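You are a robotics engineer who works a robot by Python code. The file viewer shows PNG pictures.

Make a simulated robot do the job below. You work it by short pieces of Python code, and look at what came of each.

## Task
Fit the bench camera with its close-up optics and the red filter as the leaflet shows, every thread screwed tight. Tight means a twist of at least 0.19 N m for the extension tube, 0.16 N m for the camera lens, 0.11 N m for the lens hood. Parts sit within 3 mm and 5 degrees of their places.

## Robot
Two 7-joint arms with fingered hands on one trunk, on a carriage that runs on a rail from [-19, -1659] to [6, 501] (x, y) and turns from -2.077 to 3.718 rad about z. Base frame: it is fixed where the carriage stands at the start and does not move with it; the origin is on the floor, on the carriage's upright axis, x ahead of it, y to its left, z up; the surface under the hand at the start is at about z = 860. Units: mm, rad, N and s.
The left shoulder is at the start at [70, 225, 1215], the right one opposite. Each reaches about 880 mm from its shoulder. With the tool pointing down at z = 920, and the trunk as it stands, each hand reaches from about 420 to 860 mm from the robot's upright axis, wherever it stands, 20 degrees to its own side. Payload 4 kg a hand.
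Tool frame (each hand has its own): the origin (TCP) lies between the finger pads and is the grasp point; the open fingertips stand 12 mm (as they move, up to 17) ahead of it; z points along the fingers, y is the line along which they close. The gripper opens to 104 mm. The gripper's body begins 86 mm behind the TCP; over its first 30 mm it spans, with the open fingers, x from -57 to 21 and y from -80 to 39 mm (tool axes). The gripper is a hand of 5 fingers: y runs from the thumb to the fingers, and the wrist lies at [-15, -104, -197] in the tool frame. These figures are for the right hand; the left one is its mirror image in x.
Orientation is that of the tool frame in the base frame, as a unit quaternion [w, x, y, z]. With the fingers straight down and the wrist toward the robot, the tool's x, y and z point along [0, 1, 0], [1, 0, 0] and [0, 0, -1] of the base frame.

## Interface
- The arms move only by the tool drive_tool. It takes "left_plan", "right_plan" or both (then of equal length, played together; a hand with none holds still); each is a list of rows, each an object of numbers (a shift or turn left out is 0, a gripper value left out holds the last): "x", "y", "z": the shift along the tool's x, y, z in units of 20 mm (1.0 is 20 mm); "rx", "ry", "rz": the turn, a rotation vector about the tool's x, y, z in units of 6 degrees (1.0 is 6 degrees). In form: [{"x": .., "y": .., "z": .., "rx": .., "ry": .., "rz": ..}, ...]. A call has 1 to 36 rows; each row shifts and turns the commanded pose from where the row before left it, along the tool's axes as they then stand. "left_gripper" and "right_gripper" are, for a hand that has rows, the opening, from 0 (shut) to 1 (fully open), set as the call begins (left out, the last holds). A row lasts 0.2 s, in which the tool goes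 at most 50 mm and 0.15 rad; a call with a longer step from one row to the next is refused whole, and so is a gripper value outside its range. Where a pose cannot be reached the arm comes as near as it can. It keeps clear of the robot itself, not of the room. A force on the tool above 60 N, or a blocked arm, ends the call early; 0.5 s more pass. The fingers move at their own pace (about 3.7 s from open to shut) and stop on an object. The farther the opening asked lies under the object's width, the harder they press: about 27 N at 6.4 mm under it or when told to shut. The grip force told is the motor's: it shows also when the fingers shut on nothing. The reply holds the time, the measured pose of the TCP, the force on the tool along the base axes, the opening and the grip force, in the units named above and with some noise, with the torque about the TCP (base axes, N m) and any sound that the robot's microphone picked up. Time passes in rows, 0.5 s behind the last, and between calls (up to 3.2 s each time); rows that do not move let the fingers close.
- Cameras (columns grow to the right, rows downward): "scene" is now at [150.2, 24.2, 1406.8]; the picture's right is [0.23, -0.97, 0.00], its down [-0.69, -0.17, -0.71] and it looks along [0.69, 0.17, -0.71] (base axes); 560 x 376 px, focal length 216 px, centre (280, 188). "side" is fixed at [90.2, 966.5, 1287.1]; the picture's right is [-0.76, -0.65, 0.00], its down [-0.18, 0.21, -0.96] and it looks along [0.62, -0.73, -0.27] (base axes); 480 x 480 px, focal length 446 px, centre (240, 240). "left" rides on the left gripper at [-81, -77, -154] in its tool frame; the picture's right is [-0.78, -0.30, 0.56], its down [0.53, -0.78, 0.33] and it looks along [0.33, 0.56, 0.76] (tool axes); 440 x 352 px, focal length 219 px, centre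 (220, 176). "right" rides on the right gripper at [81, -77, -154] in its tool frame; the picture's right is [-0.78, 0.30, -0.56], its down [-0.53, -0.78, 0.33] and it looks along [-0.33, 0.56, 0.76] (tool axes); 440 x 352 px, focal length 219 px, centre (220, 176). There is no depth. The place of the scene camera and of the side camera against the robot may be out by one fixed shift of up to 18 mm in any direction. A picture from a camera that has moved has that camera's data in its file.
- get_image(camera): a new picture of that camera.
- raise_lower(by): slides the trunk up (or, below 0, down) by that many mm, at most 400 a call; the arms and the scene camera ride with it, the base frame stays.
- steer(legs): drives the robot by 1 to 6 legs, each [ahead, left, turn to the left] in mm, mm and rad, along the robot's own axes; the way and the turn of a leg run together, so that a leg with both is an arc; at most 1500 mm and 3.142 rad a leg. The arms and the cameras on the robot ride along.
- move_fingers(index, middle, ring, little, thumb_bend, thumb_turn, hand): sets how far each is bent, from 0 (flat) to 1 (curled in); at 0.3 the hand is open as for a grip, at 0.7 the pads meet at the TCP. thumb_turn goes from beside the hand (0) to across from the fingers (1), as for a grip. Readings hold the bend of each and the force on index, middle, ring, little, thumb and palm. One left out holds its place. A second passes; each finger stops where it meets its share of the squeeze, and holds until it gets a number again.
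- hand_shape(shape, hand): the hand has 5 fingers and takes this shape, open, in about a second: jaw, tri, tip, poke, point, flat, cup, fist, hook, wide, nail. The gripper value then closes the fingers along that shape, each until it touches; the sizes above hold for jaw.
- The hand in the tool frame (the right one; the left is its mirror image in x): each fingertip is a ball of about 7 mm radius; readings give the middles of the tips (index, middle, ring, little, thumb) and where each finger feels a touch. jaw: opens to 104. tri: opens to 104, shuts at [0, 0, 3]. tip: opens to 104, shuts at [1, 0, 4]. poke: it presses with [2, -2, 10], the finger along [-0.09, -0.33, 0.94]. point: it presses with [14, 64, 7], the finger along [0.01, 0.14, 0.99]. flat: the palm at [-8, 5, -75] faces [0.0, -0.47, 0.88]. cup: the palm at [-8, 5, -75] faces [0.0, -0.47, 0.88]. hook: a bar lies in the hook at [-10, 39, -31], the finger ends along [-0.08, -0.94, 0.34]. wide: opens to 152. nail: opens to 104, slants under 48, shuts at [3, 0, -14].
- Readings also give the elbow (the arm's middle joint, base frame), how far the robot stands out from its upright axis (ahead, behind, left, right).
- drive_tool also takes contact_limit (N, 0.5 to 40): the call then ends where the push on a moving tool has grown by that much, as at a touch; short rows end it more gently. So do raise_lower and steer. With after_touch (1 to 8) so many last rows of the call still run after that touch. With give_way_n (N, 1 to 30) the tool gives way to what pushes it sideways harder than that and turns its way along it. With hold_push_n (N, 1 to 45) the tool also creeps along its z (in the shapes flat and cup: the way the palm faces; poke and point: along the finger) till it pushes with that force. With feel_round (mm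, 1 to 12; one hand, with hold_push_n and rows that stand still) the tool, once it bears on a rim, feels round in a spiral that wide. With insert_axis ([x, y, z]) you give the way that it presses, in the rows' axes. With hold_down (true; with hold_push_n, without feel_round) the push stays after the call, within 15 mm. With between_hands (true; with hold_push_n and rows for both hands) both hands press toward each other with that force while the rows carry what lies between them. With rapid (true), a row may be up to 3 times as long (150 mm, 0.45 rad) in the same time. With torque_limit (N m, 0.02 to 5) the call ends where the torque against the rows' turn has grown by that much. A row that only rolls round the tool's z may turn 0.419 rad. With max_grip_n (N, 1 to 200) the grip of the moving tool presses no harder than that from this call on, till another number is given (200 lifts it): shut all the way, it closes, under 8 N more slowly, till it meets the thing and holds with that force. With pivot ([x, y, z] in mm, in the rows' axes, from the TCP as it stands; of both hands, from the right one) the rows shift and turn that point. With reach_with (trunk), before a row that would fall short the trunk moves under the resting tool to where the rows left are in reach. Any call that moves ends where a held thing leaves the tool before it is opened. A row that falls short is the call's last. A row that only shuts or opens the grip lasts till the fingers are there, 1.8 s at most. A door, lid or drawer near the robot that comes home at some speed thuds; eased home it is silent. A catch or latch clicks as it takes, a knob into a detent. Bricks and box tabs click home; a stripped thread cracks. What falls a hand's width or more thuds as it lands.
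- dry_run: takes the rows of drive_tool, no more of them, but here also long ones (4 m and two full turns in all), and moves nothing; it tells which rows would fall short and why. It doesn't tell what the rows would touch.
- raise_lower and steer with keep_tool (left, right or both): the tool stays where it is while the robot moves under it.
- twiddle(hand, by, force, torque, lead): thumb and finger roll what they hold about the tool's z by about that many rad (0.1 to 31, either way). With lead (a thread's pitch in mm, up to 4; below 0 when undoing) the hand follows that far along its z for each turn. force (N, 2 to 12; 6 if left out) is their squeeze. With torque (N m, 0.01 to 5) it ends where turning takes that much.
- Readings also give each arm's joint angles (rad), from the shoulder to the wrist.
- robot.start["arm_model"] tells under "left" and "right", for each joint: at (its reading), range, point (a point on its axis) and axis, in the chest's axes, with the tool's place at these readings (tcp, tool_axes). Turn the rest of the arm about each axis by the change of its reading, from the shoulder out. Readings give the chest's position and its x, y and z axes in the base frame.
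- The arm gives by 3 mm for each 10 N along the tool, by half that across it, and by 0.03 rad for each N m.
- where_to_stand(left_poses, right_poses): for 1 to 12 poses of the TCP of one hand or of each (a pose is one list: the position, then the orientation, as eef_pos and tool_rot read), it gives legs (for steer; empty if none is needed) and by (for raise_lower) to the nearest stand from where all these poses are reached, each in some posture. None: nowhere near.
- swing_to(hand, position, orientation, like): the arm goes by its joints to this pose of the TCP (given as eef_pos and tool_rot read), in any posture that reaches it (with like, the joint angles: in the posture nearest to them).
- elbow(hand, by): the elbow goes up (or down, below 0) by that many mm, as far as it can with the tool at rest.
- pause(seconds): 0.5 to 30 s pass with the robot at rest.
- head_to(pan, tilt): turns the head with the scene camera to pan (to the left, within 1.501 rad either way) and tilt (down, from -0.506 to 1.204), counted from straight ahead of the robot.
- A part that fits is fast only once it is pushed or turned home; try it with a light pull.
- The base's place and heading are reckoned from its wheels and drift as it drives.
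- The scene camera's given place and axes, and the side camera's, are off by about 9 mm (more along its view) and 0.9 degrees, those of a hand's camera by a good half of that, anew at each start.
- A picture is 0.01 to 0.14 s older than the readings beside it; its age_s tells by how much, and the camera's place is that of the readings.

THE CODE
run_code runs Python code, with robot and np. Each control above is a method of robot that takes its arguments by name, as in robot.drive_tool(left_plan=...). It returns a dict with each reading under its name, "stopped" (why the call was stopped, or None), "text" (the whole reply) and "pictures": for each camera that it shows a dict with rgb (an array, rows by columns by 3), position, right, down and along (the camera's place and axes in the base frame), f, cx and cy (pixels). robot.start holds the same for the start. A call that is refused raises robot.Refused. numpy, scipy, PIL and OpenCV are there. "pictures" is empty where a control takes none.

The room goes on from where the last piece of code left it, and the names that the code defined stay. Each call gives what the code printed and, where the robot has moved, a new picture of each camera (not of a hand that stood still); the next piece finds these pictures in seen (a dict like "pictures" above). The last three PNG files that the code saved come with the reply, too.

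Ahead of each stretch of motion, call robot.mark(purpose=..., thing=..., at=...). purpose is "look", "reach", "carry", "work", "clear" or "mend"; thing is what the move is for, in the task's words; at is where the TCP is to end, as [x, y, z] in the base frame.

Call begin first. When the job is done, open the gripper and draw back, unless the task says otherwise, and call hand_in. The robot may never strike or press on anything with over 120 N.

Request:
begin()

```text
The code runs in /workdir/runs/start0.
clock: 0.0
left_eef_pos: [495.9, 407.0, 1108.2]
left_tool_rot: [0.0, 0.707, 0.708, 0.0]
left_contact_force: [0.1, 0.0, 0.1]
left_torque: [0.0, -0.05, 0.01]
left_opening: 103.9
left_grasp_force: 0.1
left_shape: jaw
left_bend: [0.3, 0.3, 0.3, 0.3, 0.3, 0.97]
left_finger forces: [0.0, 0.0, 0.0, 0.0, 0.0, 0.1]
left_fingertips: [[-6.4, 58.2, 3.2], [11.2, 59.1, 3.7], [27.7, 60.7, -0.4], [43.1, 56.7, -19.3], [-0.4, -57.8, 2.3]]
left_joint angles: [0.586, 1.045, 0.033, 2.011, 1.077, -1.759, 0.368]
left_elbow: [180.0, 520.0, 1083.8]
right_eef_pos: [586.6, -52.6, 1171.7]
right_tool_rot: [-0.001, 0.707, 0.707, 0.0]
right_contact_force: [0.1, -0.2, -0.1]
right_torque: [-0.01, 0.01, -0.01]
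right_opening: 103.9
right_grasp_force: 0.1
right_shape: jaw
right_bend: [0.3, 0.3, 0.3, 0.3, 0.3, 0.97]
right_finger forces: [0.0, 0.1, 0.0, 0.0, 0.0, 0.1]
right_fingertips: [[5.9, 58.6, 2.8], [-11.0, 59.0, 4.4], [-27.8, 58.9, -0.9], [-42.8, 56.4, -20.1], [0.2, -58.7, 2.5]]
right_joint angles: [1.342, 0.229, -0.77, 1.688, 0.682, -2.011, 0.883]
right_elbow: [399.4, -289.0, 1153.9]
trunk travel left (down, up): [-710.0, 230.0]
robot x, y, heading: [0.8, -0.1, -0.001]
stands out: [664.0, 228.0, 722.0, 1880.0]
chest position: [-0.7, -0.6, 1214.3]
chest axes: [[1.0, 0.0, 0.0], [0.0, 1.0, 0.0], [0.0, 0.0, 1.0]]
head pan, tilt: [0.237, 0.785]
at 0 s; pictures: scene, right, left, side
```

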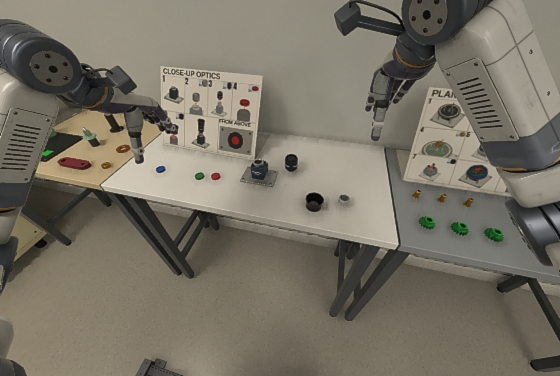

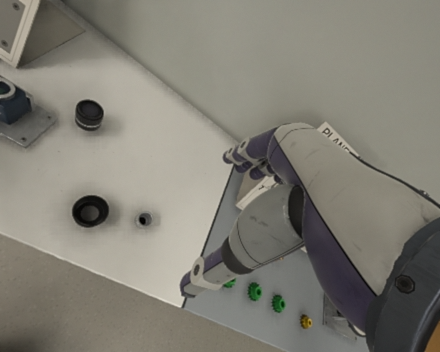

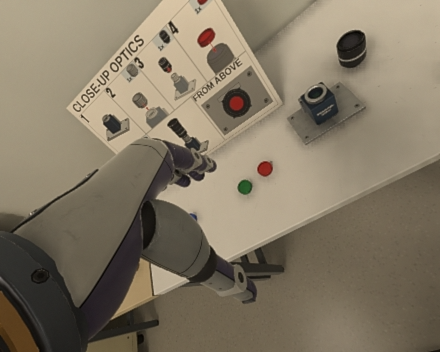

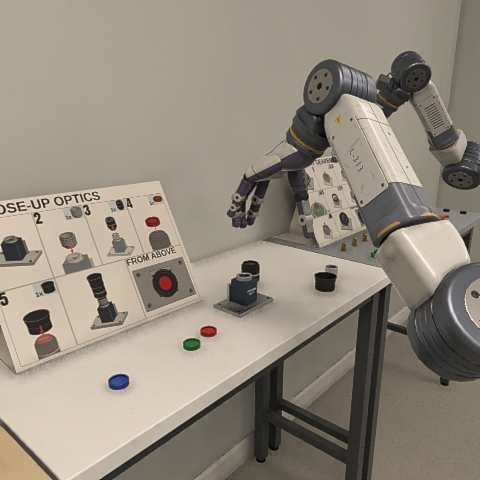

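```python
from PIL import Image
import json
P=robot.start['pictures']
print(robot.start.keys())
for k,v in P.items():
    print(k,{a:(np.round(b,4).tolist() if a!='rgb' else b.shape) for a,b in v.items()})
def crop(pic,box,s,name):
    im=Image.fromarray(pic['rgb'].astype(np.uint8)).crop(box)
    im=im.resize((int(im.width*s),int(im.height*s)),Image.LANCZOS); im.save(name)
crop(P['side'],(0,170,220,390),5,'a.png')
crop(P['left'],(60,0,300,190),5,'b.png')
crop(P['scene'],(140,55,380,225),5,'c.png')
print(robot.start['arm_model'])
```

```text
dict_keys(['stopped', 'text', 'clock', 'left_eef_pos', 'left_tool_rot', 'left_contact_force', 'left_torque', 'left_opening', 'left_grasp_force', 'left_shape', 'left_bend', 'left_finger forces', 'left_fingertips', 'left_joint angles', 'left_elbow', 'right_eef_pos', 'right_tool_rot', 'right_contact_force', 'right_torque', 'right_opening', 'right_grasp_force', 'right_shape', 'right_bend', 'right_finger forces', 'right_fingertips', 'right_joint angles', 'right_elbow', 'trunk travel left (down, up)', 'robot x, y, heading', 'stands out', 'chest position', 'chest axes', 'head pan, tilt', 'pictures', 'arm_model'])
scene {'position': [150.2, 24.2, 1406.8], 'right': [0.2349, -0.972, 0.0], 'down': [-0.6878, -0.1662, -0.7066], 'along': [0.6869, 0.166, -0.7076], 'f': 216.1, 'cx': 280.0, 'cy': 188.0, 'age_s': 0.076, 'rgb': (376, 560, 3)}
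right {'position': [510.4, 29.7, 1326.9], 'right': [0.2945, -0.7761, 0.5578], 'down': [-0.7775, -0.5339, -0.3324], 'along': [0.5558, -0.3357, -0.7605], 'f': 218.8, 'cx': 220.0, 'cy': 176.0, 'age_s': 0.088, 'rgb': (352, 440, 3)}
left {'position': [418.1, 325.5, 1261.5], 'right': [-0.2957, -0.7766, -0.5563], 'down': [-0.7768, 0.5344, -0.3331], 'along': [0.5559, 0.3336, -0.7614], 'f': 218.8, 'cx': 220.0, 'cy': 176.0, 'age_s': 0.087, 'rgb': (352, 440, 3)}
side {'position': [90.2, 966.5, 1287.1], 'right': [-0.7607, -0.6491, 0.0], 'down': [-0.1763, 0.2066, -0.9624], 'along': [0.6247, -0.7321, -0.2716], 'f': 445.5, 'cx': 240.0, 'cy': 240.0, 'age_s': 0.086, 'rgb': (480, 480, 3)}
{'left': {'at': [0.58695, 1.04475, 0.03386, 2.01132, 1.07652, -1.75912, 0.36809], 'range': [[-1.15192, 2.96706], [-0.40143, 2.56563], [-2.56563, 2.56563], [0.03491, 2.51327], [-2.86234, 2.86234], [-2.00713, 2.00713], [-3.00197, 3.00197]], 'point': [[70.0, 155.0, 0.0], [70.0, 225.0, 0.0], [98.3, 313.2, -42.6], [180.9, 519.4, -130.6], [256.3, 499.0, -61.4], [391.1, 422.1, 91.1], [424.2, 422.1, 47.2]], 'axis': [[0.0, -1.0, 0.0], [0.8326, 0.0, 0.5539], [-0.2781, -0.8648, 0.4181], [0.5069, -0.5018, -0.7009], [-0.6194, 0.3534, -0.701], [-0.2874, -0.933, -0.2165], [-0.6017, 0.0, 0.7987]], 'slides': [False, False, False, False, False, False, False], 'tcp': [495.5, 407.1, -106.2], 'tool_axes': [[-0.0001, 1.0, 0.0], [1.0, 0.0001, -0.0002], [-0.0002, 0.0, -1.0]]}, 'right': {'at': [1.34181, 0.22916, -0.76952, 1.68861, 0.68312, -2.0101, 0.88383], 'range': [[-1.15192, 2.96706], [-0.40143, 2.56563], [-2.56563, 2.56563], [0.03491, 2.51327], [-2.86234, 2.86234], [-2.00713, 2.00713], [-3.00197, 3.00197]], 'point': [[70.0, -155.0, 0.0], [70.0, -225.0, 0.0], [166.7, -248.2, -22.5], [398.8, -288.7, -61.9], [439.2, -220.0, 5.4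], [483.4, -67.7, 154.5], [516.5, -67.8, 110.5]], 'axis': [[0.0, -1.0, 0.0], [-0.227, 0.0, -0.9739], [0.9484, -0.2272, -0.2211], [-0.001, -0.6994, 0.7147], [0.2034, 0.6997, 0.6849], [0.6173, -0.6346, 0.465], [0.6014, -0.0004, -0.799]], 'slides': [False, False, False, False, False, False, False], 'tcp': [587.8, -52.8, -42.8], 'tool_axes': [[0.0006, 1.0, -0.0001], [1.0, -0.0006, -0.0006], [-0.0006, -0.0001, -1.0]]}}
at 0 s; pictures: a.png, b.png, c.png
```

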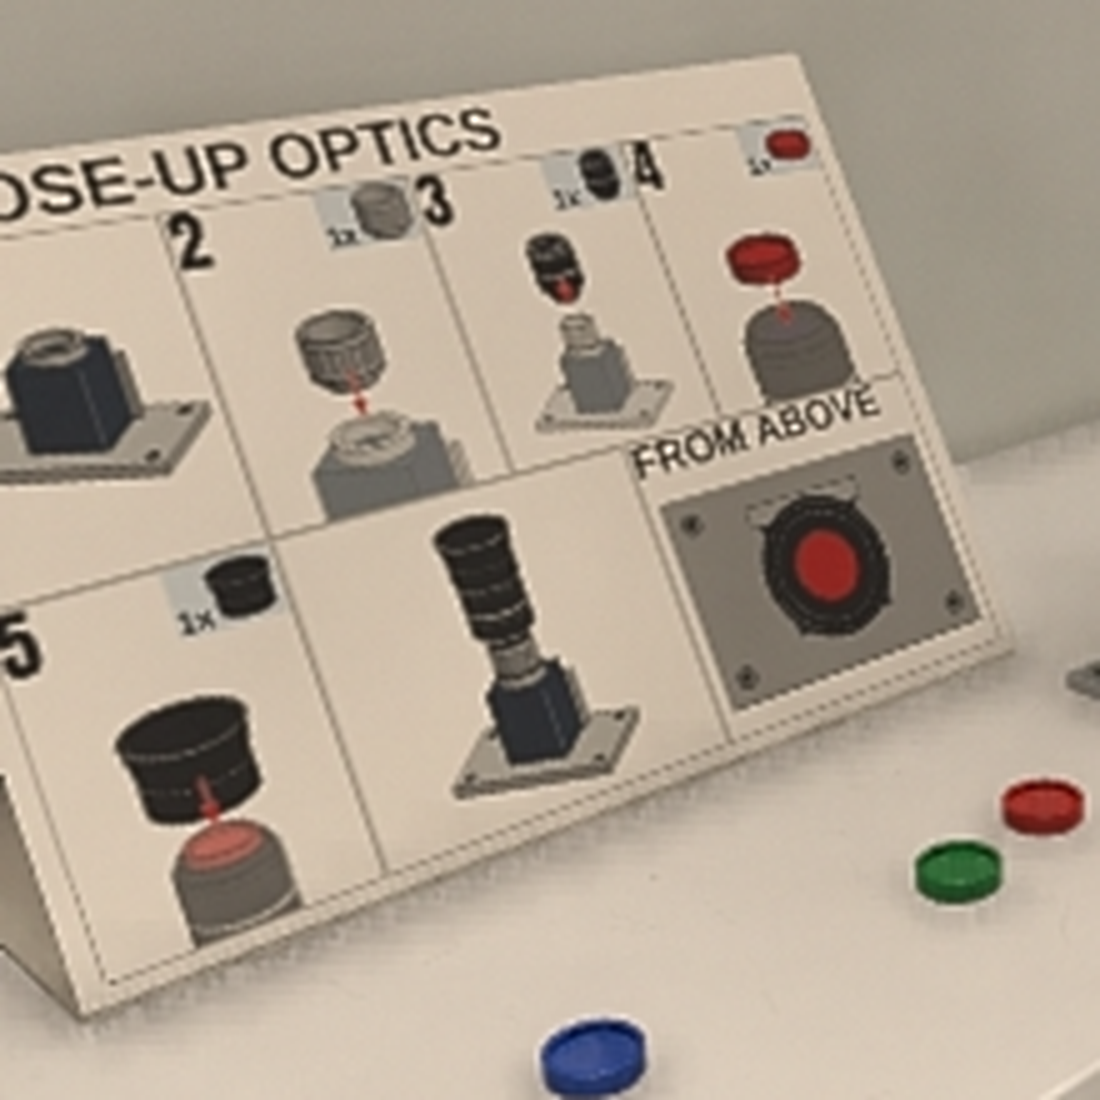

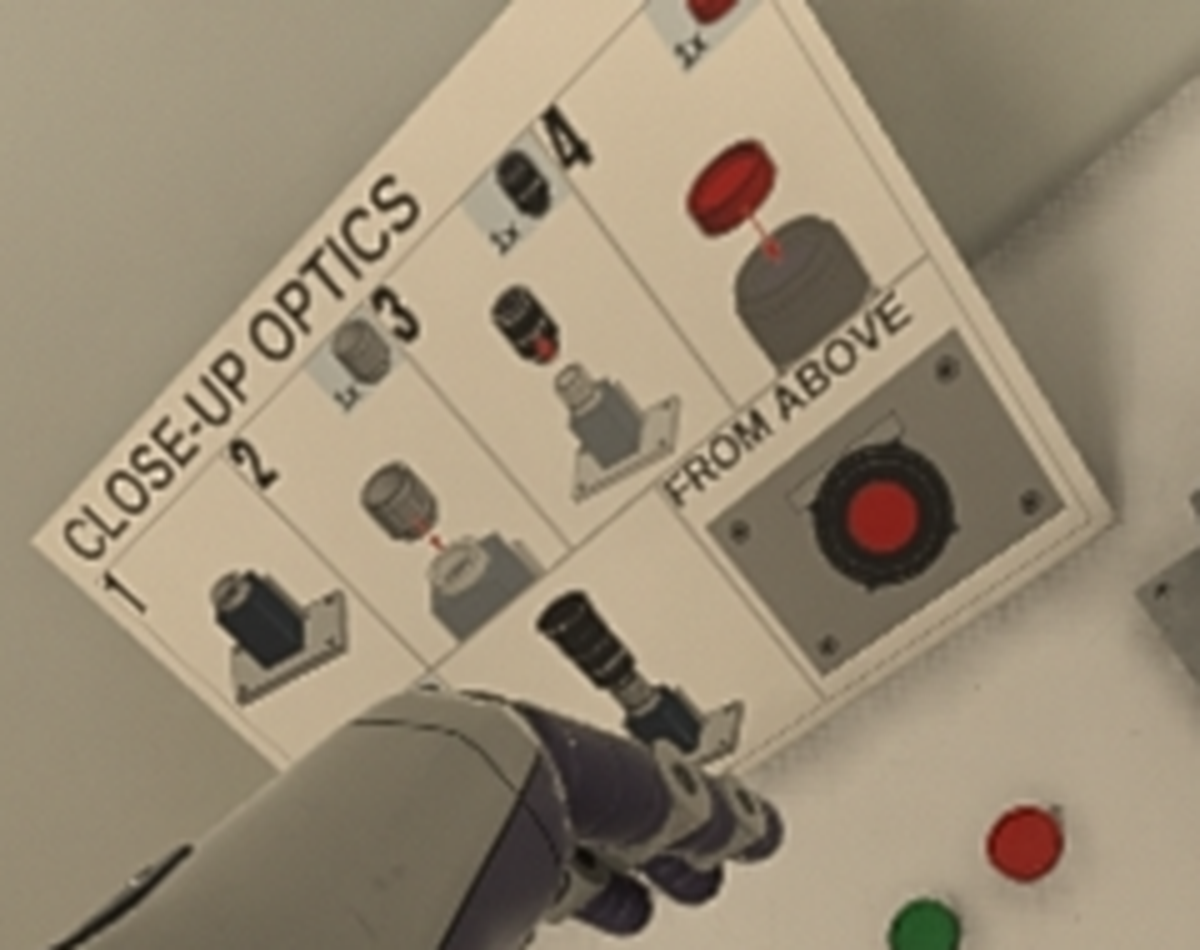

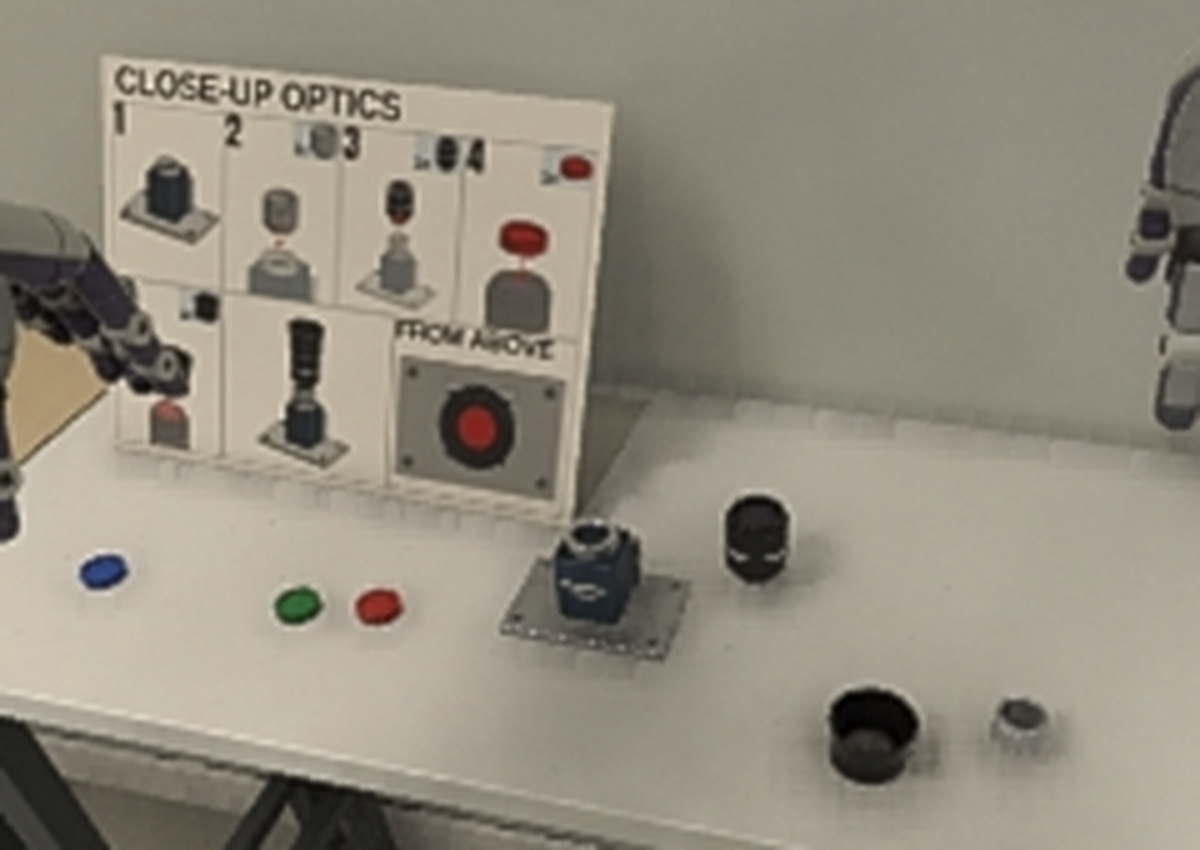

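```python
import cv2, time
def grab(cam,n=6):
    ims=[];ps=[]
    for i in range(n):
        r=robot.get_image(camera=cam)
        p=r['pictures'][cam]; ims.append(p['rgb'].astype(np.float32)); ps.append(p)
    q=dict(ps[-1]); q['rgb']=np.mean(ims,0)
    for k in ('position','right','down','along'):
        q[k]=np.mean([np.array(p[k],float) for p in ps],0)
    q['clock']=r.get('clock')
    return q
t=time.time()
A={c:grab(c) for c in ('scene','side','left','right')}
print(time.time()-t, [A[c]['clock'] for c in A])
def crop(pic,box,s,name,grid=0,gamma=1.0):
    a=np.clip(pic['rgb'],0,255)/255.
    a=(a**gamma*255).astype(np.uint8)
    im=Image.fromarray(a).crop(box)
    im=im.resize((int(im.width*s),int(im.height*s)),Image.BICUBIC)
    if grid:
        from PIL import ImageDraw
        d=ImageDraw.Draw(im)
        for x in range((box[0]//grid+1)*grid,box[2],grid):
            d.line([((x-box[0])*s,0),((x-box[0])*s,8)],fill=(255,255,0)); d.text(((x-box[0])*s+2,8),str(x),fill=(255,255,0))
        for y in range((box[1]//grid+1)*grid,box[3],grid):
            d.line([(0,(y-box[1])*s),(8,(y-box[1])*s)],fill=(255,255,0)); d.text((10,(y-box[1])*s-4),str(y),fill=(255,255,0))
    if name: im.save(name)
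    return im
crop(A['side'],(170,245,350,360),7,'a.png',10,0.7)
crop(A['left'],(225,20,385,205),6,'b.png',10,0.7)
crop(A['right'],(0,65,170,240),6,'c.png',10,0.7)
```

```text
7.177526950836182 [None, None, None, None]
at 0 s; pictures: a.png, b.png, c.png
```

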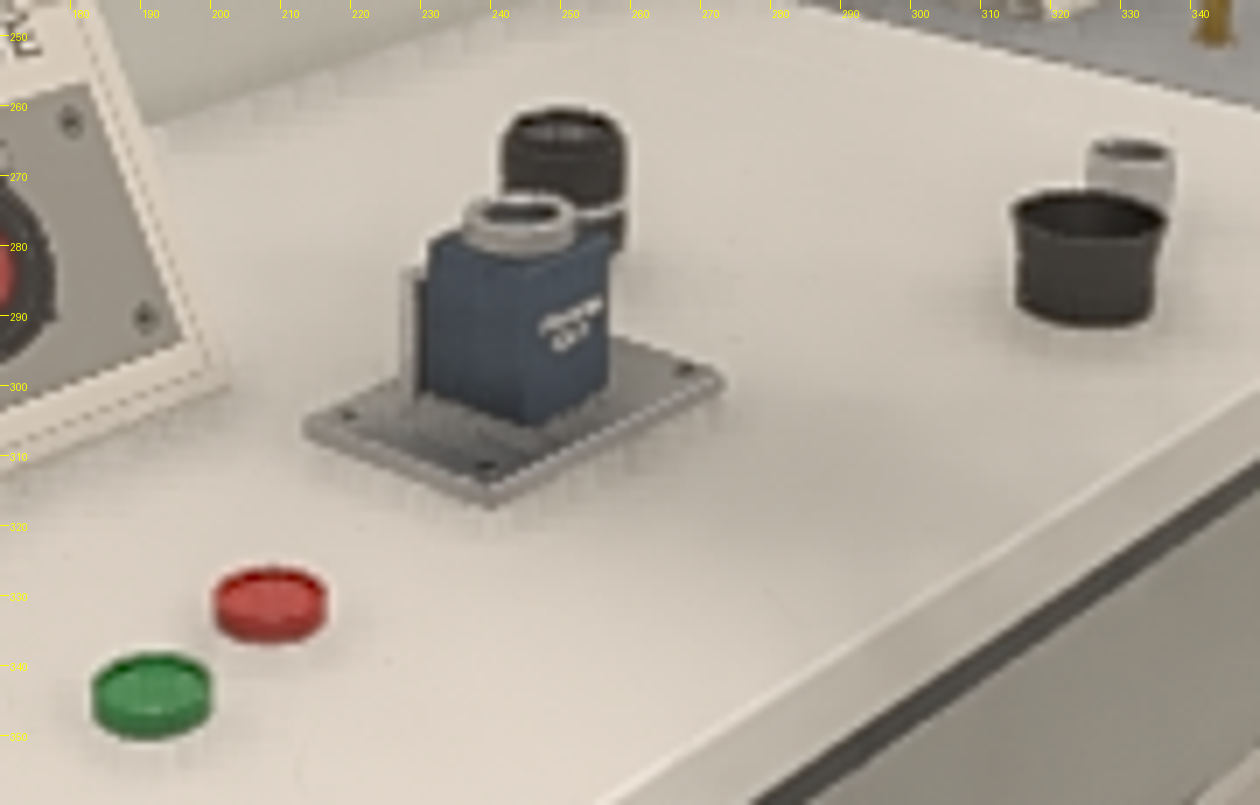

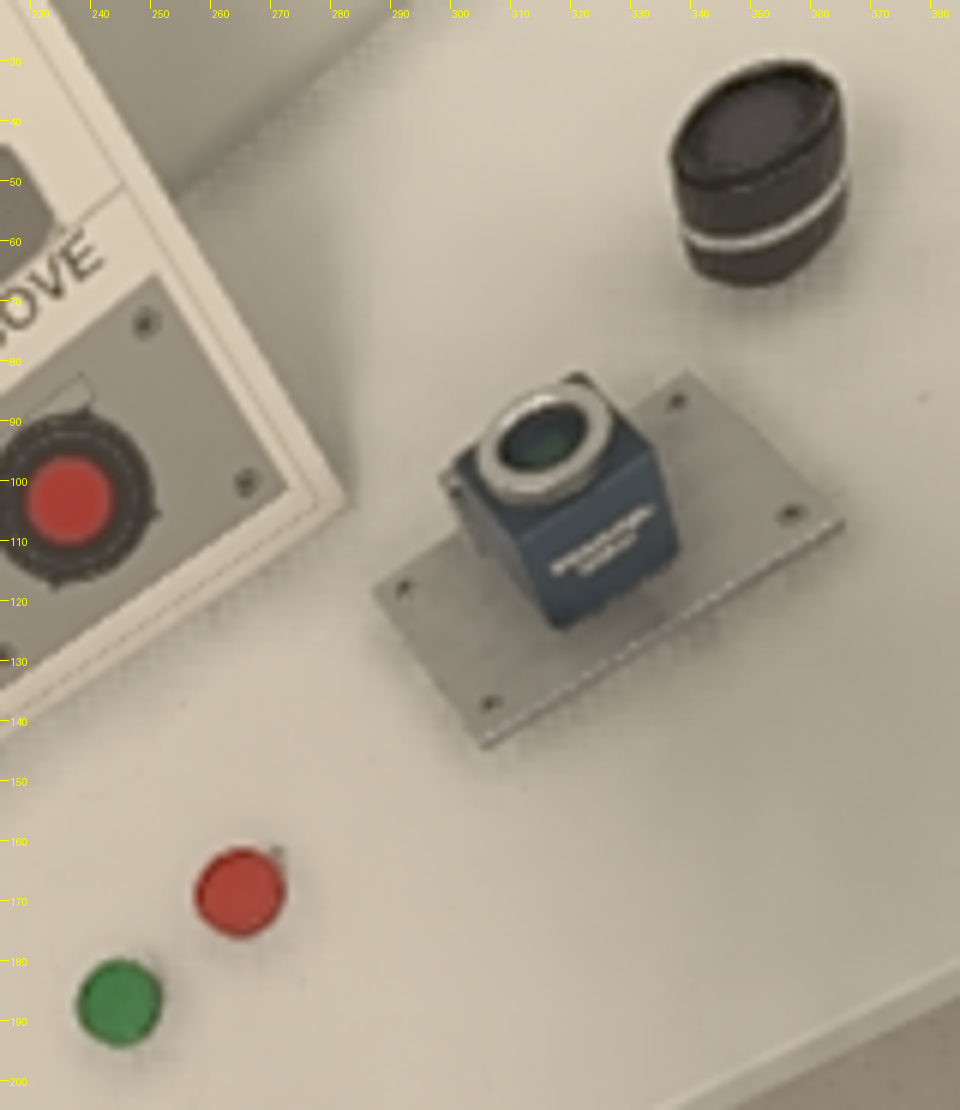

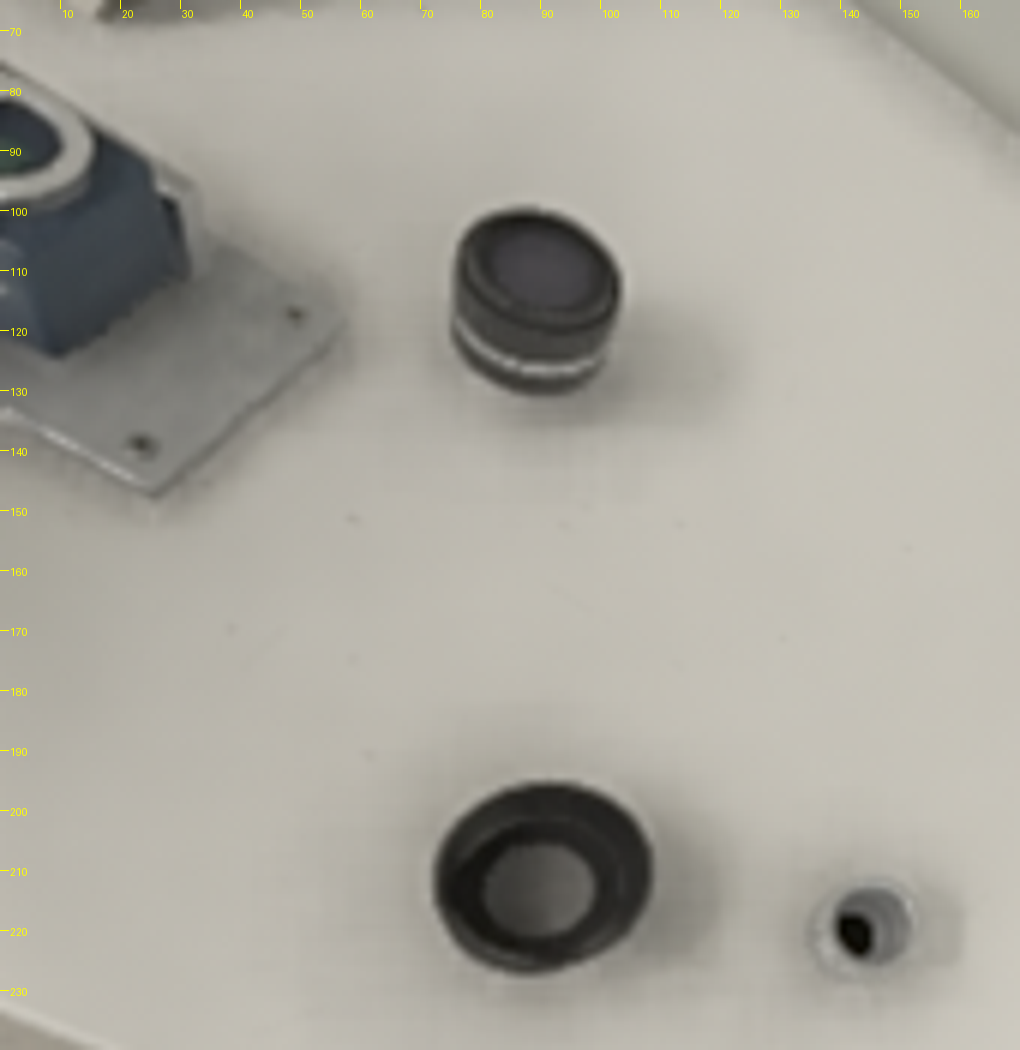

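```python
crop(A['scene'],(190,145,360,220),8,'a.png',10,0.7)
def ray(p,u,v):
    d=np.array(p['along'])+np.array(p['right'])*(u-p['cx'])/p['f']+np.array(p['down'])*(v-p['cy'])/p['f']
    return np.array(p['position'],float),d/np.linalg.norm(d)
def onz(p,u,v,z):
    o,d=ray(p,u,v); return o+d*(z-o[2])/d[2]
def proj(p,X):
    X=np.array(X,float)-np.array(p['position'])
    z=X@np.array(p['along'])
    return np.stack([p['cx']+p['f']*(X@np.array(p['right']))/z,p['cy']+p['f']*(X@np.array(p['down']))/z],-1)
def tri(obs):
    M=np.zeros((3,3));b=np.zeros(3)
    for p,u,v in obs:
        o,d=ray(p,u,v);N=np.eye(3)-np.outer(d,d);M+=N;b+=N@o
    X=np.linalg.solve(M,b)
    return X.round(1),[ (proj(p,X)-[u,v]).round(1).tolist() for p,u,v in obs]
S,D,L,R=A['scene'],A['side'],A['left'],A['right']
print('mount',tri([(D,244.3,275.3),(L,315.5,92.7),(S,258.4,162)]))
print('fr',tri([(D,268,297.7),(L,357,105.5),(R,23.5,139)]))
print('br',tri([(L,338,86.7),(R,49.2,117.5)]))
print('lens top',tri([(L,351,41),(R,90.3,109.5),(D,250.6,263.3)]))
print('hood top',tri([(R,90.7,209.5),(D,325.5,275.6)]))
print('tube top',tri([(R,145.5,219.3),(D,331.7,266.4)]))
print('red top',tri([(L,265,168.3),(D,208.7,330)]))
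crop(A['side'],(0,180,200,380),6,'b.png',0,0.8)
```

```text
mount (array([698.4, 240.4, 936.4]), [[-0.5, 0.2], [0.2, -7.1], [-2.0, 2.6]])
fr (array([662.7, 198.1, 876.7]), [[-0.7, 0.7], [-0.7, -3.1], [-2.5, 2.4]])
br (array([725.9, 197.8, 869.5]), [[-2.1, -1.3], [-0.6, 2.5]])
lens top (array([754.9, 146.1, 924.7]), [[-1.6, -4.9], [-2.1, 2.1], [0.1, 1.5]])
hood top (array([604.4,  43.5, 904.4]), [[-0.4, 2.0], [-1.4, -0.4]])
tube top (array([635.7, -46. , 897.3]), [[-0.2, 1.2], [-0.9, -0.2]])
red top (array([655.2, 396.3, 874.3]), [[-1.1, -0.7], [1.2, 0.8]])
at 0 s; pictures: a.png, b.png
```

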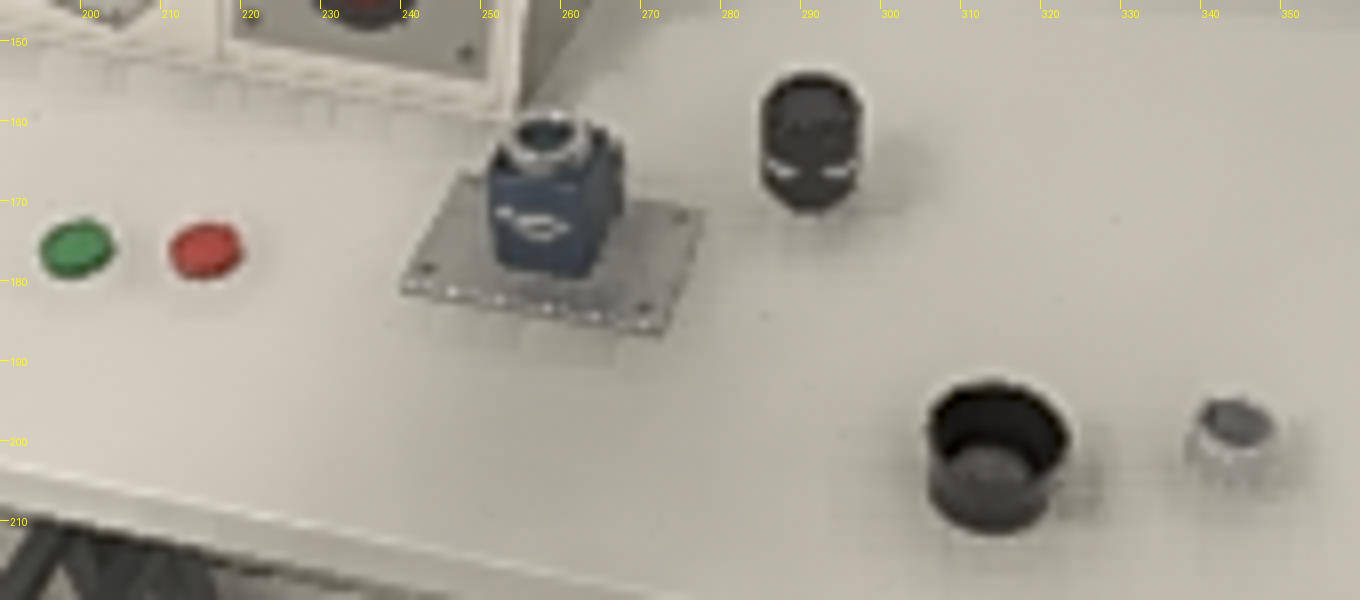

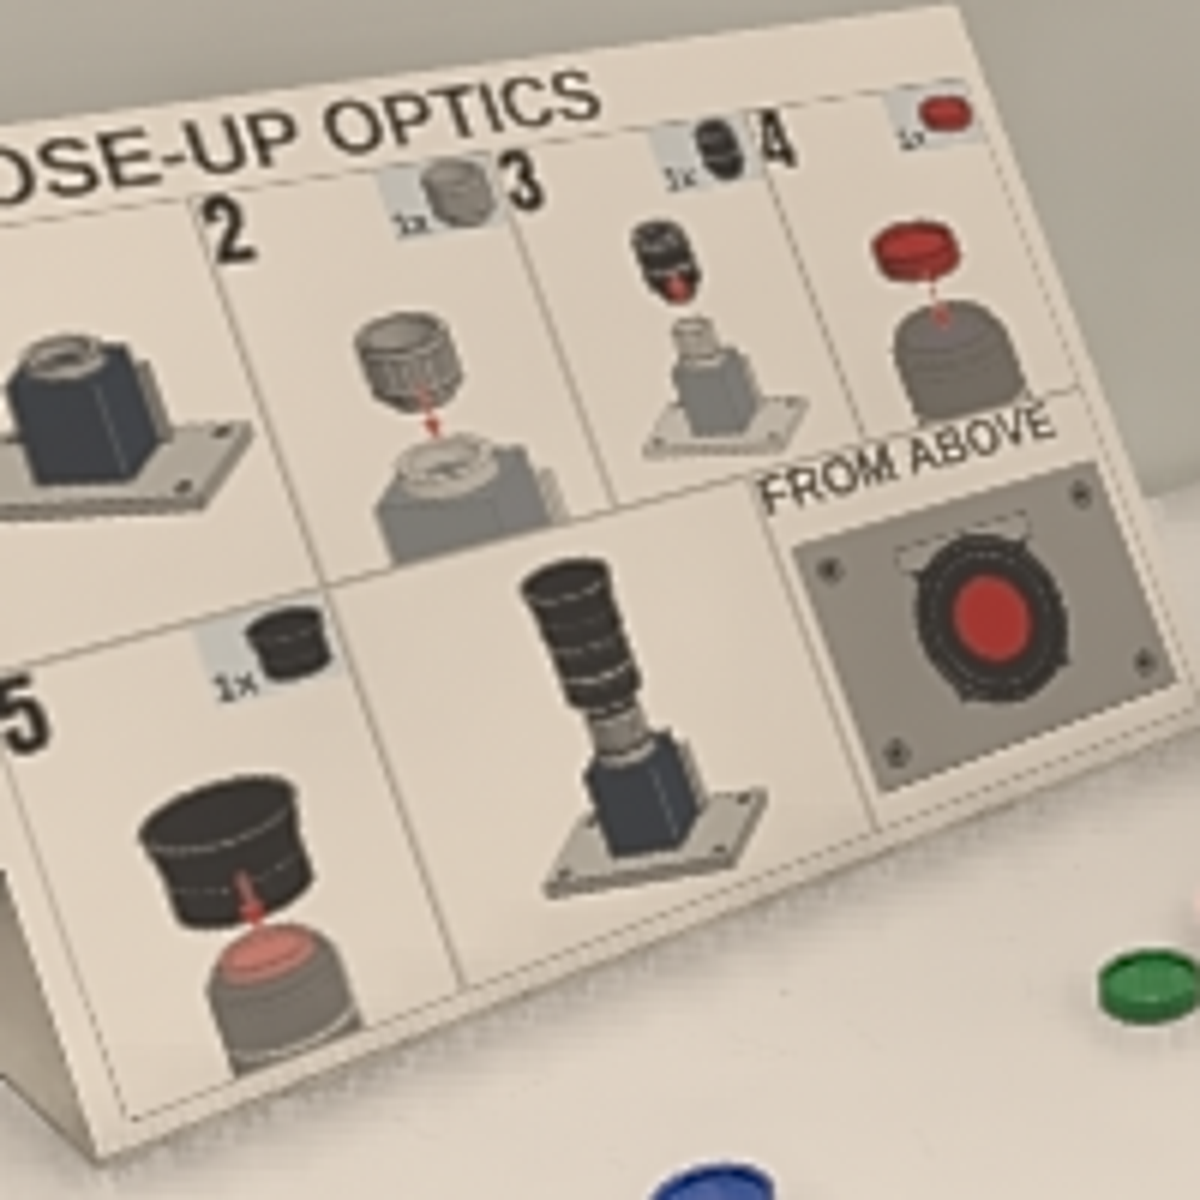

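```python
crop(A['scene'],(90,55,420,260),4.5,'a.png',10,0.8)
crop(A['side'],(140,160,400,310),5.5,'b.png',10,0.8)
crop(A['left'],(130,120,290,320),6,'c.png',10,0.7)
```

```text
at 0 s; pictures: a.png, b.png, c.png
```

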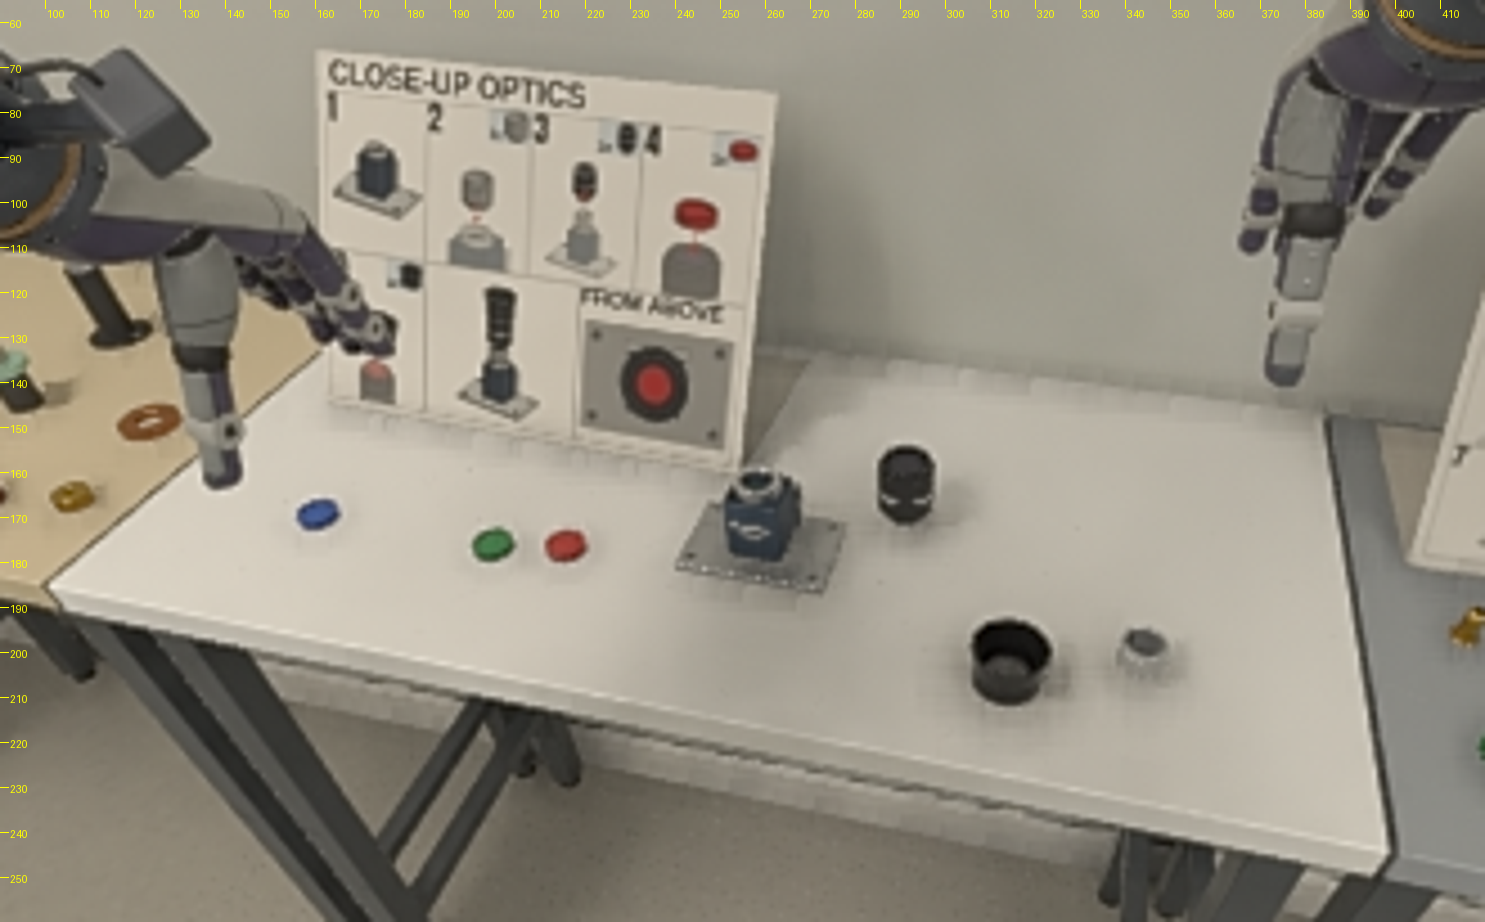

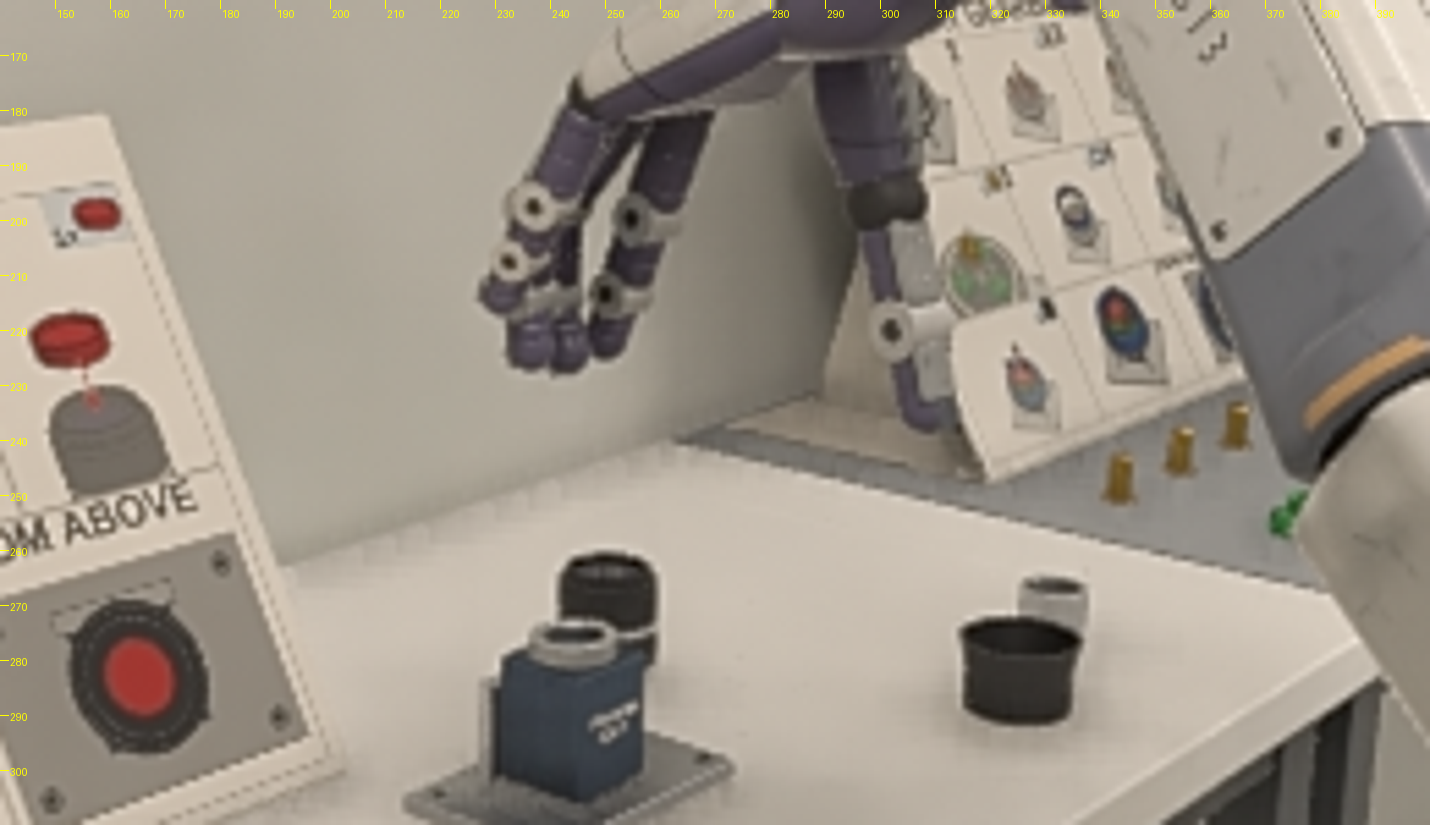

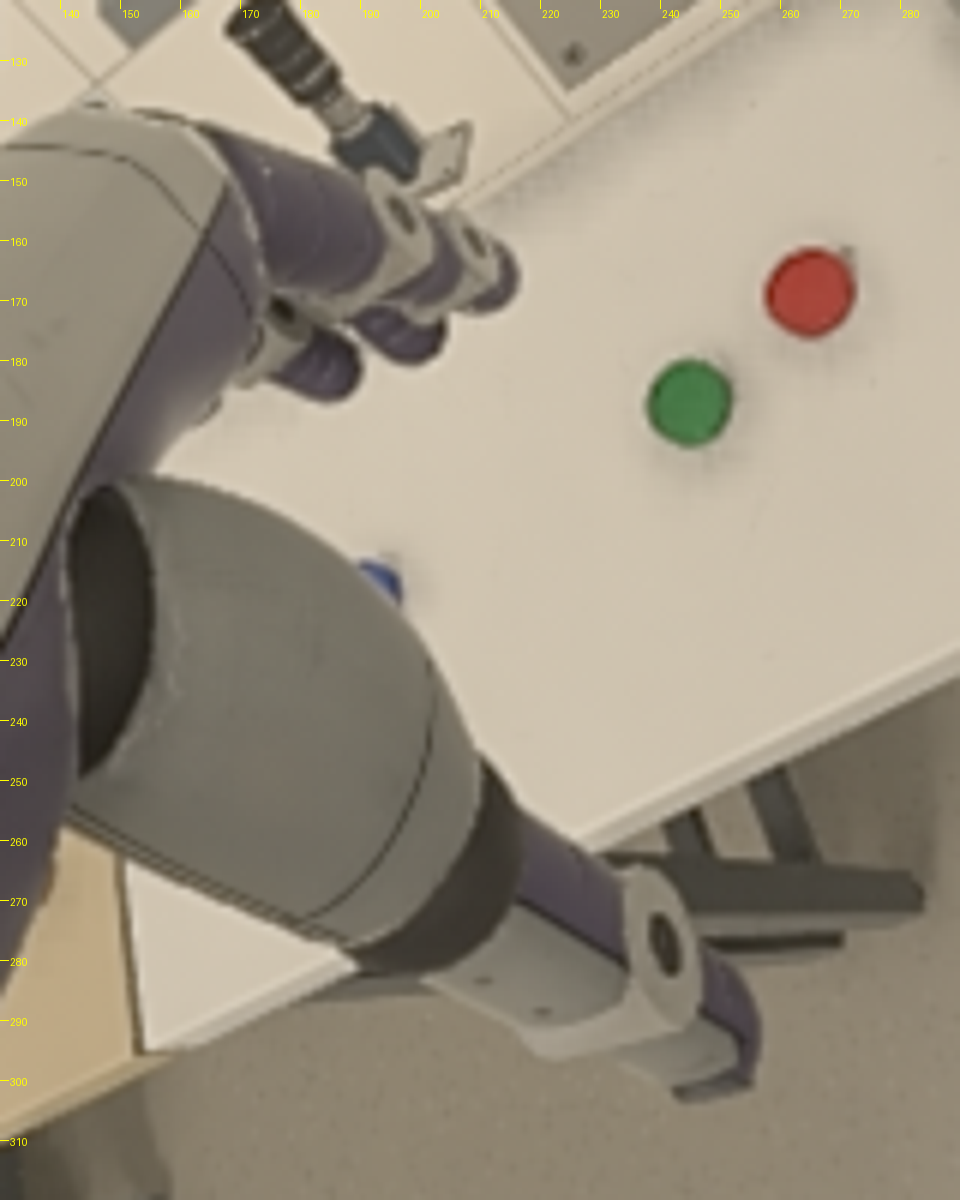

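```python
from scipy.spatial.transform import Rotation as Rot
from scipy.optimize import least_squares
def q2R(q): return Rot.from_quat([q[1],q[2],q[3],q[0]]).as_matrix()
def R2q(Rm):
    q=Rot.from_matrix(Rm).as_quat(); return [q[3],q[0],q[1],q[2]]
for c in A: A[c]['cam']=c
CAL={c:np.zeros(6) for c in A}
def corr(p,e=None):
    e=CAL[p['cam']] if e is None else e
    M=np.array([p['right'],p['down'],p['along']],float).T
    U,_,Vt=np.linalg.svd(M); M=U@Vt
    q=dict(p); q['position']=np.array(p['position'])+M@e[:3]
    M2=M@Rot.from_rotvec(e[3:]).as_matrix()
    q['right'],q['down'],q['along']=M2.T
    return q
st=robot.start
OBS=[]  # (name,pic,u,v,sigma)
def add(name,*o,s=0.4):
    for p,u,v in o: OBS.append((name,p,u,v,s))
add('mount',(D,244.3,275.3),(L,315.5,92.7),(S,258.3,161.9))
add('fr',(D,268,297.7),(L,357,105.5),(R,23.5,139),(S,270.5,183.3))
add('br',(L,338,86.7),(R,49.2,117.5),(S,275,172))
add('fl',(L,306.7,137.2),(D,239.4,311.7),(S,243.4,178.5))
add('bl',(L,292.2,117.8),(D,219.9,304),(S,249.1,167.6))
add('lens',(L,351,41),(R,90.3,109.5),(D,250.6,263.3),(S,291.4,157.9),s=0.7)
add('hood',(R,90.7,209.8),(D,325.5,275.6),(S,314.8,199),s=0.7)
add('tube',(R,145.5,219.3),(D,331.7,266.4),(S,344.5,197.9))
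add('red',(L,265,168.5),(D,208.7,331.4),(S,215.8,176.1))
add('green',(L,245,187),(D,191.7,344.4),(S,199.7,176))
add('blue',(D,118.8,381.8),(S,160.7,169.3))
add('lf1',(S,235.3,140.3),(D,165.3,283.1),(L,236.7,103.5))
add('lf2',(S,244.9,102.6),(D,152.7,221.8),(L,206.4,37.6))
add('lf3',(S,160.2,66.3),(L,66.4,108.2),s=0.7)
add('lf4',(S,262.9,76.1),(D,159.5,180.9),s=0.7)
add('t_fl',(S,100.7,185.2),(L,154.3,295),s=0.8)
add('t_br',(S,384.2,146.8),(D,261.5,240.2),s=1)
KN=[] # known points (X,pic,u,v,sigma)
def tipw(r,h,t): return np.array(r[h+'_eef_pos'])+q2R(r[h+'_tool_rot'])@np.array(t,float)
LT=[[-6.3,58.7,3.2],[11.2,59,3.9],[27.7,60,-0.4],[43,56.7,-19.4],[-0.2,-59,2.3]]
for t,p,u,v,s in [(0,L,210.8,166.2,.8),(1,L,198.5,175.2,.8),(2,L,184.5,181.2,.8),(0,D,250.5,221.8,.8),(1,D,243.3,224.4,.8),(2,D,236,224,.8),(3,D,230.9,213.3,.8),(4,D,308.2,234.2,1.2),(4,S,139.3,159.9,1.2)]:
    KN.append((tipw(st,'left',LT[t]),p,u,v,s))
KN.append((tipw(st,'right',[0,-59,2.3]),S,375.1,137.2,1.2));KN.append((tipw(st,'right',[6,58.7,3]),S,368.2,108.3,.8))
def BA(verbose=True,extra=None):
    names=sorted(set(o[0] for o in OBS)); cams=list(CAL)
    X0=[tri([(corr(p),u,v) for n,p,u,v,s in OBS if n==nm])[0] for nm in names]
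    x0=np.concatenate([np.concatenate([CAL[c] for c in cams]),np.ravel(X0)])
    def f(x):
        E={c:x[6*i:6*i+6] for i,c in enumerate(cams)}; X=dict(zip(names,x[24:].reshape(-1,3)))
        cache={}
        def cp(p):
            if id(p) not in cache: cache[id(p)]=corr(p,E[p['cam']])
            return cache[id(p)]
        r=[(proj(cp(p),X[n])-[u,v])/s for n,p,u,v,s in OBS]
        r+=[(proj(cp(p),Xk)-[u,v])/s for Xk,p,u,v,s in KN]
        for c in cams:
            sp,sr=(12,0.012) if c in('scene','side') else (3.5,0.007)
            r.append(E[c][:3]/sp); r.append(E[c][3:]/sr)
        r.append(np.array([X['fl'][2]-X['fr'][2],X['bl'][2]-X['fr'][2],X['br'][2]-X['fr'][2],X['red'][2]-X['green'][2],X['blue'][2]-X['green'][2],X['t_fl'][2]-X['t_br'][2]])/0.3)
        if extra: r.append(extra(X))
        return np.concatenate(r)
    sol=least_squares(f,x0,loss='soft_l1',x_scale='jac')
    x=sol.x
    for i,c in enumerate(cams): CAL[c]=x[6*i:6*i+6]
    X=dict(zip(names,x[24:].reshape(-1,3)))
    sd=np.sqrt(np.diag(np.linalg.inv(sol.jac.T@sol.jac)))
    if verbose:
        print('cost',sol.cost,len(sol.fun)-len(x))
        for i,c in enumerate(cams): print(c,CAL[c][:3].round(1),np.degrees(CAL[c][3:]).round(2),'sd',sd[6*i:6*i+3].round(1))
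        for i,n in enumerate(names): print(n,X[n].round(1),sd[24+3*i:27+3*i].round(1))
        for (n,p,u,v,s) in OBS:
            e=proj(corr(p),X[n])-[u,v]
            if np.abs(e).max()>2*s: print('  res',n,p['cam'],e.round(1))
        for (Xk,p,u,v,s) in KN:
            e=proj(corr(p),Xk)-[u,v]
            if np.abs(e).max()>1.2*s: print('  resK',Xk.round(),p['cam'],e.round(1))
    return X
X=BA()
```

```text
cost 10.039450432452703 73
scene [-9.4 11.1 20.9] [-0.17 -0.12  0.42] sd [4.  3.1 2.4]
side [-4.2  3.2  6.9] [-0.27  0.1   0.09] sd [4.  3.7 4.4]
left [-2.4 -3.4 -4.9] [ 0.02  0.01 -0.19] sd [1.3 1.3 2. ]
right [0.8 3.2 2.9] [-0.19  0.19 -0.31] sd [2.7 3.5 3.1]
bl [729.3 293.  868.2] [2.6 1.5 2.3]
blue [652.2 613.8 864.3] [2.4 1.9 2.1]
br [727.6 192.9 868.2] [2.5 1.5 2.3]
fl [669.3 293.8 868.1] [2.1 1.3 2.3]
fr [667.6 193.8 868.1] [2.3 1.4 2.3]
green [650.5 453.9 864.2] [1.9 1.4 2. ]
hood [607.2  38.4 892.4] [2.7 1.8 3.2]
lens [761.2 141.2 916.5] [3.  1.7 2.8]
lf1 [816.  373.1 920.4] [2.7 1.7 2.5]
lf2 [ 885.3  343.7 1042.6] [2.9 1.7 2.2]
lf3 [ 930.   688.2 1131.1] [32.8 24.6  9.7]
lf4 [ 928.8  282.2 1124.4] [4.1 2.6 2.6]
mount [698.2 243.1 929.6] [2.2 1.3 2.2]
red [662.5 396.3 864.2] [2.  1.4 2. ]
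t_br [1000.7 -212.6  855.9] [9.4 6.8 6.2]
t_fl [536.  777.7 855.9] [4.  7.6 6.2]
tube [639.4 -52.7 884.6] [3.2 2.  3.4]
at 0 s; pictures: none, as the robot has not moved
```

```python
from PIL import ImageDraw
def circ(c,r,n=72,Rm=np.eye(3)):
    t=np.linspace(0,2*np.pi,n); return np.array(c)+(np.stack([r*np.cos(t),r*np.sin(t),0*t],1))@Rm.T
def overlay(pic,center,half,s,circles=(),pts=(),gamma=0.6):
    p=corr(pic); c=proj(p,center); box=(int(c[0]-half),int(c[1]-half),int(c[0]-half)+2*half,int(c[1]-half)+2*half)
    im=crop(pic,box,s,None,10,gamma); d=ImageDraw.Draw(im)
    cols=[(255,0,0),(0,255,0),(0,200,255),(255,255,0),(255,0,255)]
    for i,cc in enumerate(circles):
        uv=(proj(p,circ(*cc))-box[:2])*s
        for a in uv[::2]: d.ellipse([a[0]-1,a[1]-1,a[0]+1,a[1]+1],fill=cols[i%5])
    for x in pts:
        a=(proj(p,x)-box[:2])*s; d.ellipse([a[0]-3,a[1]-3,a[0]+3,a[1]+3],outline=(255,255,0))
    return im
def sheet(ims,name,cols=3):
    w=max(i.width for i in ims);h=max(i.height for i in ims)
    o=Image.new('RGB',(w*min(cols,len(ims)),h*((len(ims)+cols-1)//cols)))
    for k,i in enumerate(ims): o.paste(i,(k%cols*w,k//cols*h))
    o.save(name)
def at(n,z): return [X[n][0],X[n][1],z]
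mod={'tube':[(at('tube',885),16),(at('tube',885),12.7),(at('tube',865),17)],
'lens':[(at('lens',916.5),21),(at('lens',908),23),(at('lens',885),23),(at('lens',870),22)],
'hood':[(at('hood',892.4),28),(at('hood',860),25)],
'mount':[(at('mount',929.6),17.5),(at('mount',929.6),12.7)],
'red':[(at('red',868),16.5),(at('red',860),16.5)]}
sheet([overlay(p,np.array(X[n])-[0,0,12],22,10,mod[n]) for n in ('tube','hood') for p in (S,D,R)],'a.png')
sheet([overlay(p,np.array(X[n])-[0,0,20],22,10,mod[n]) for n in ('lens',) for p in (S,D,R,L)],'b.png',2)
sheet([overlay(p,np.array(X[n]),15,14,mod[n]) for n in ('mount','red') for p in (S,D,L)],'c.png')
```

```text
at 0 s; pictures: a.png, b.png, c.png
```

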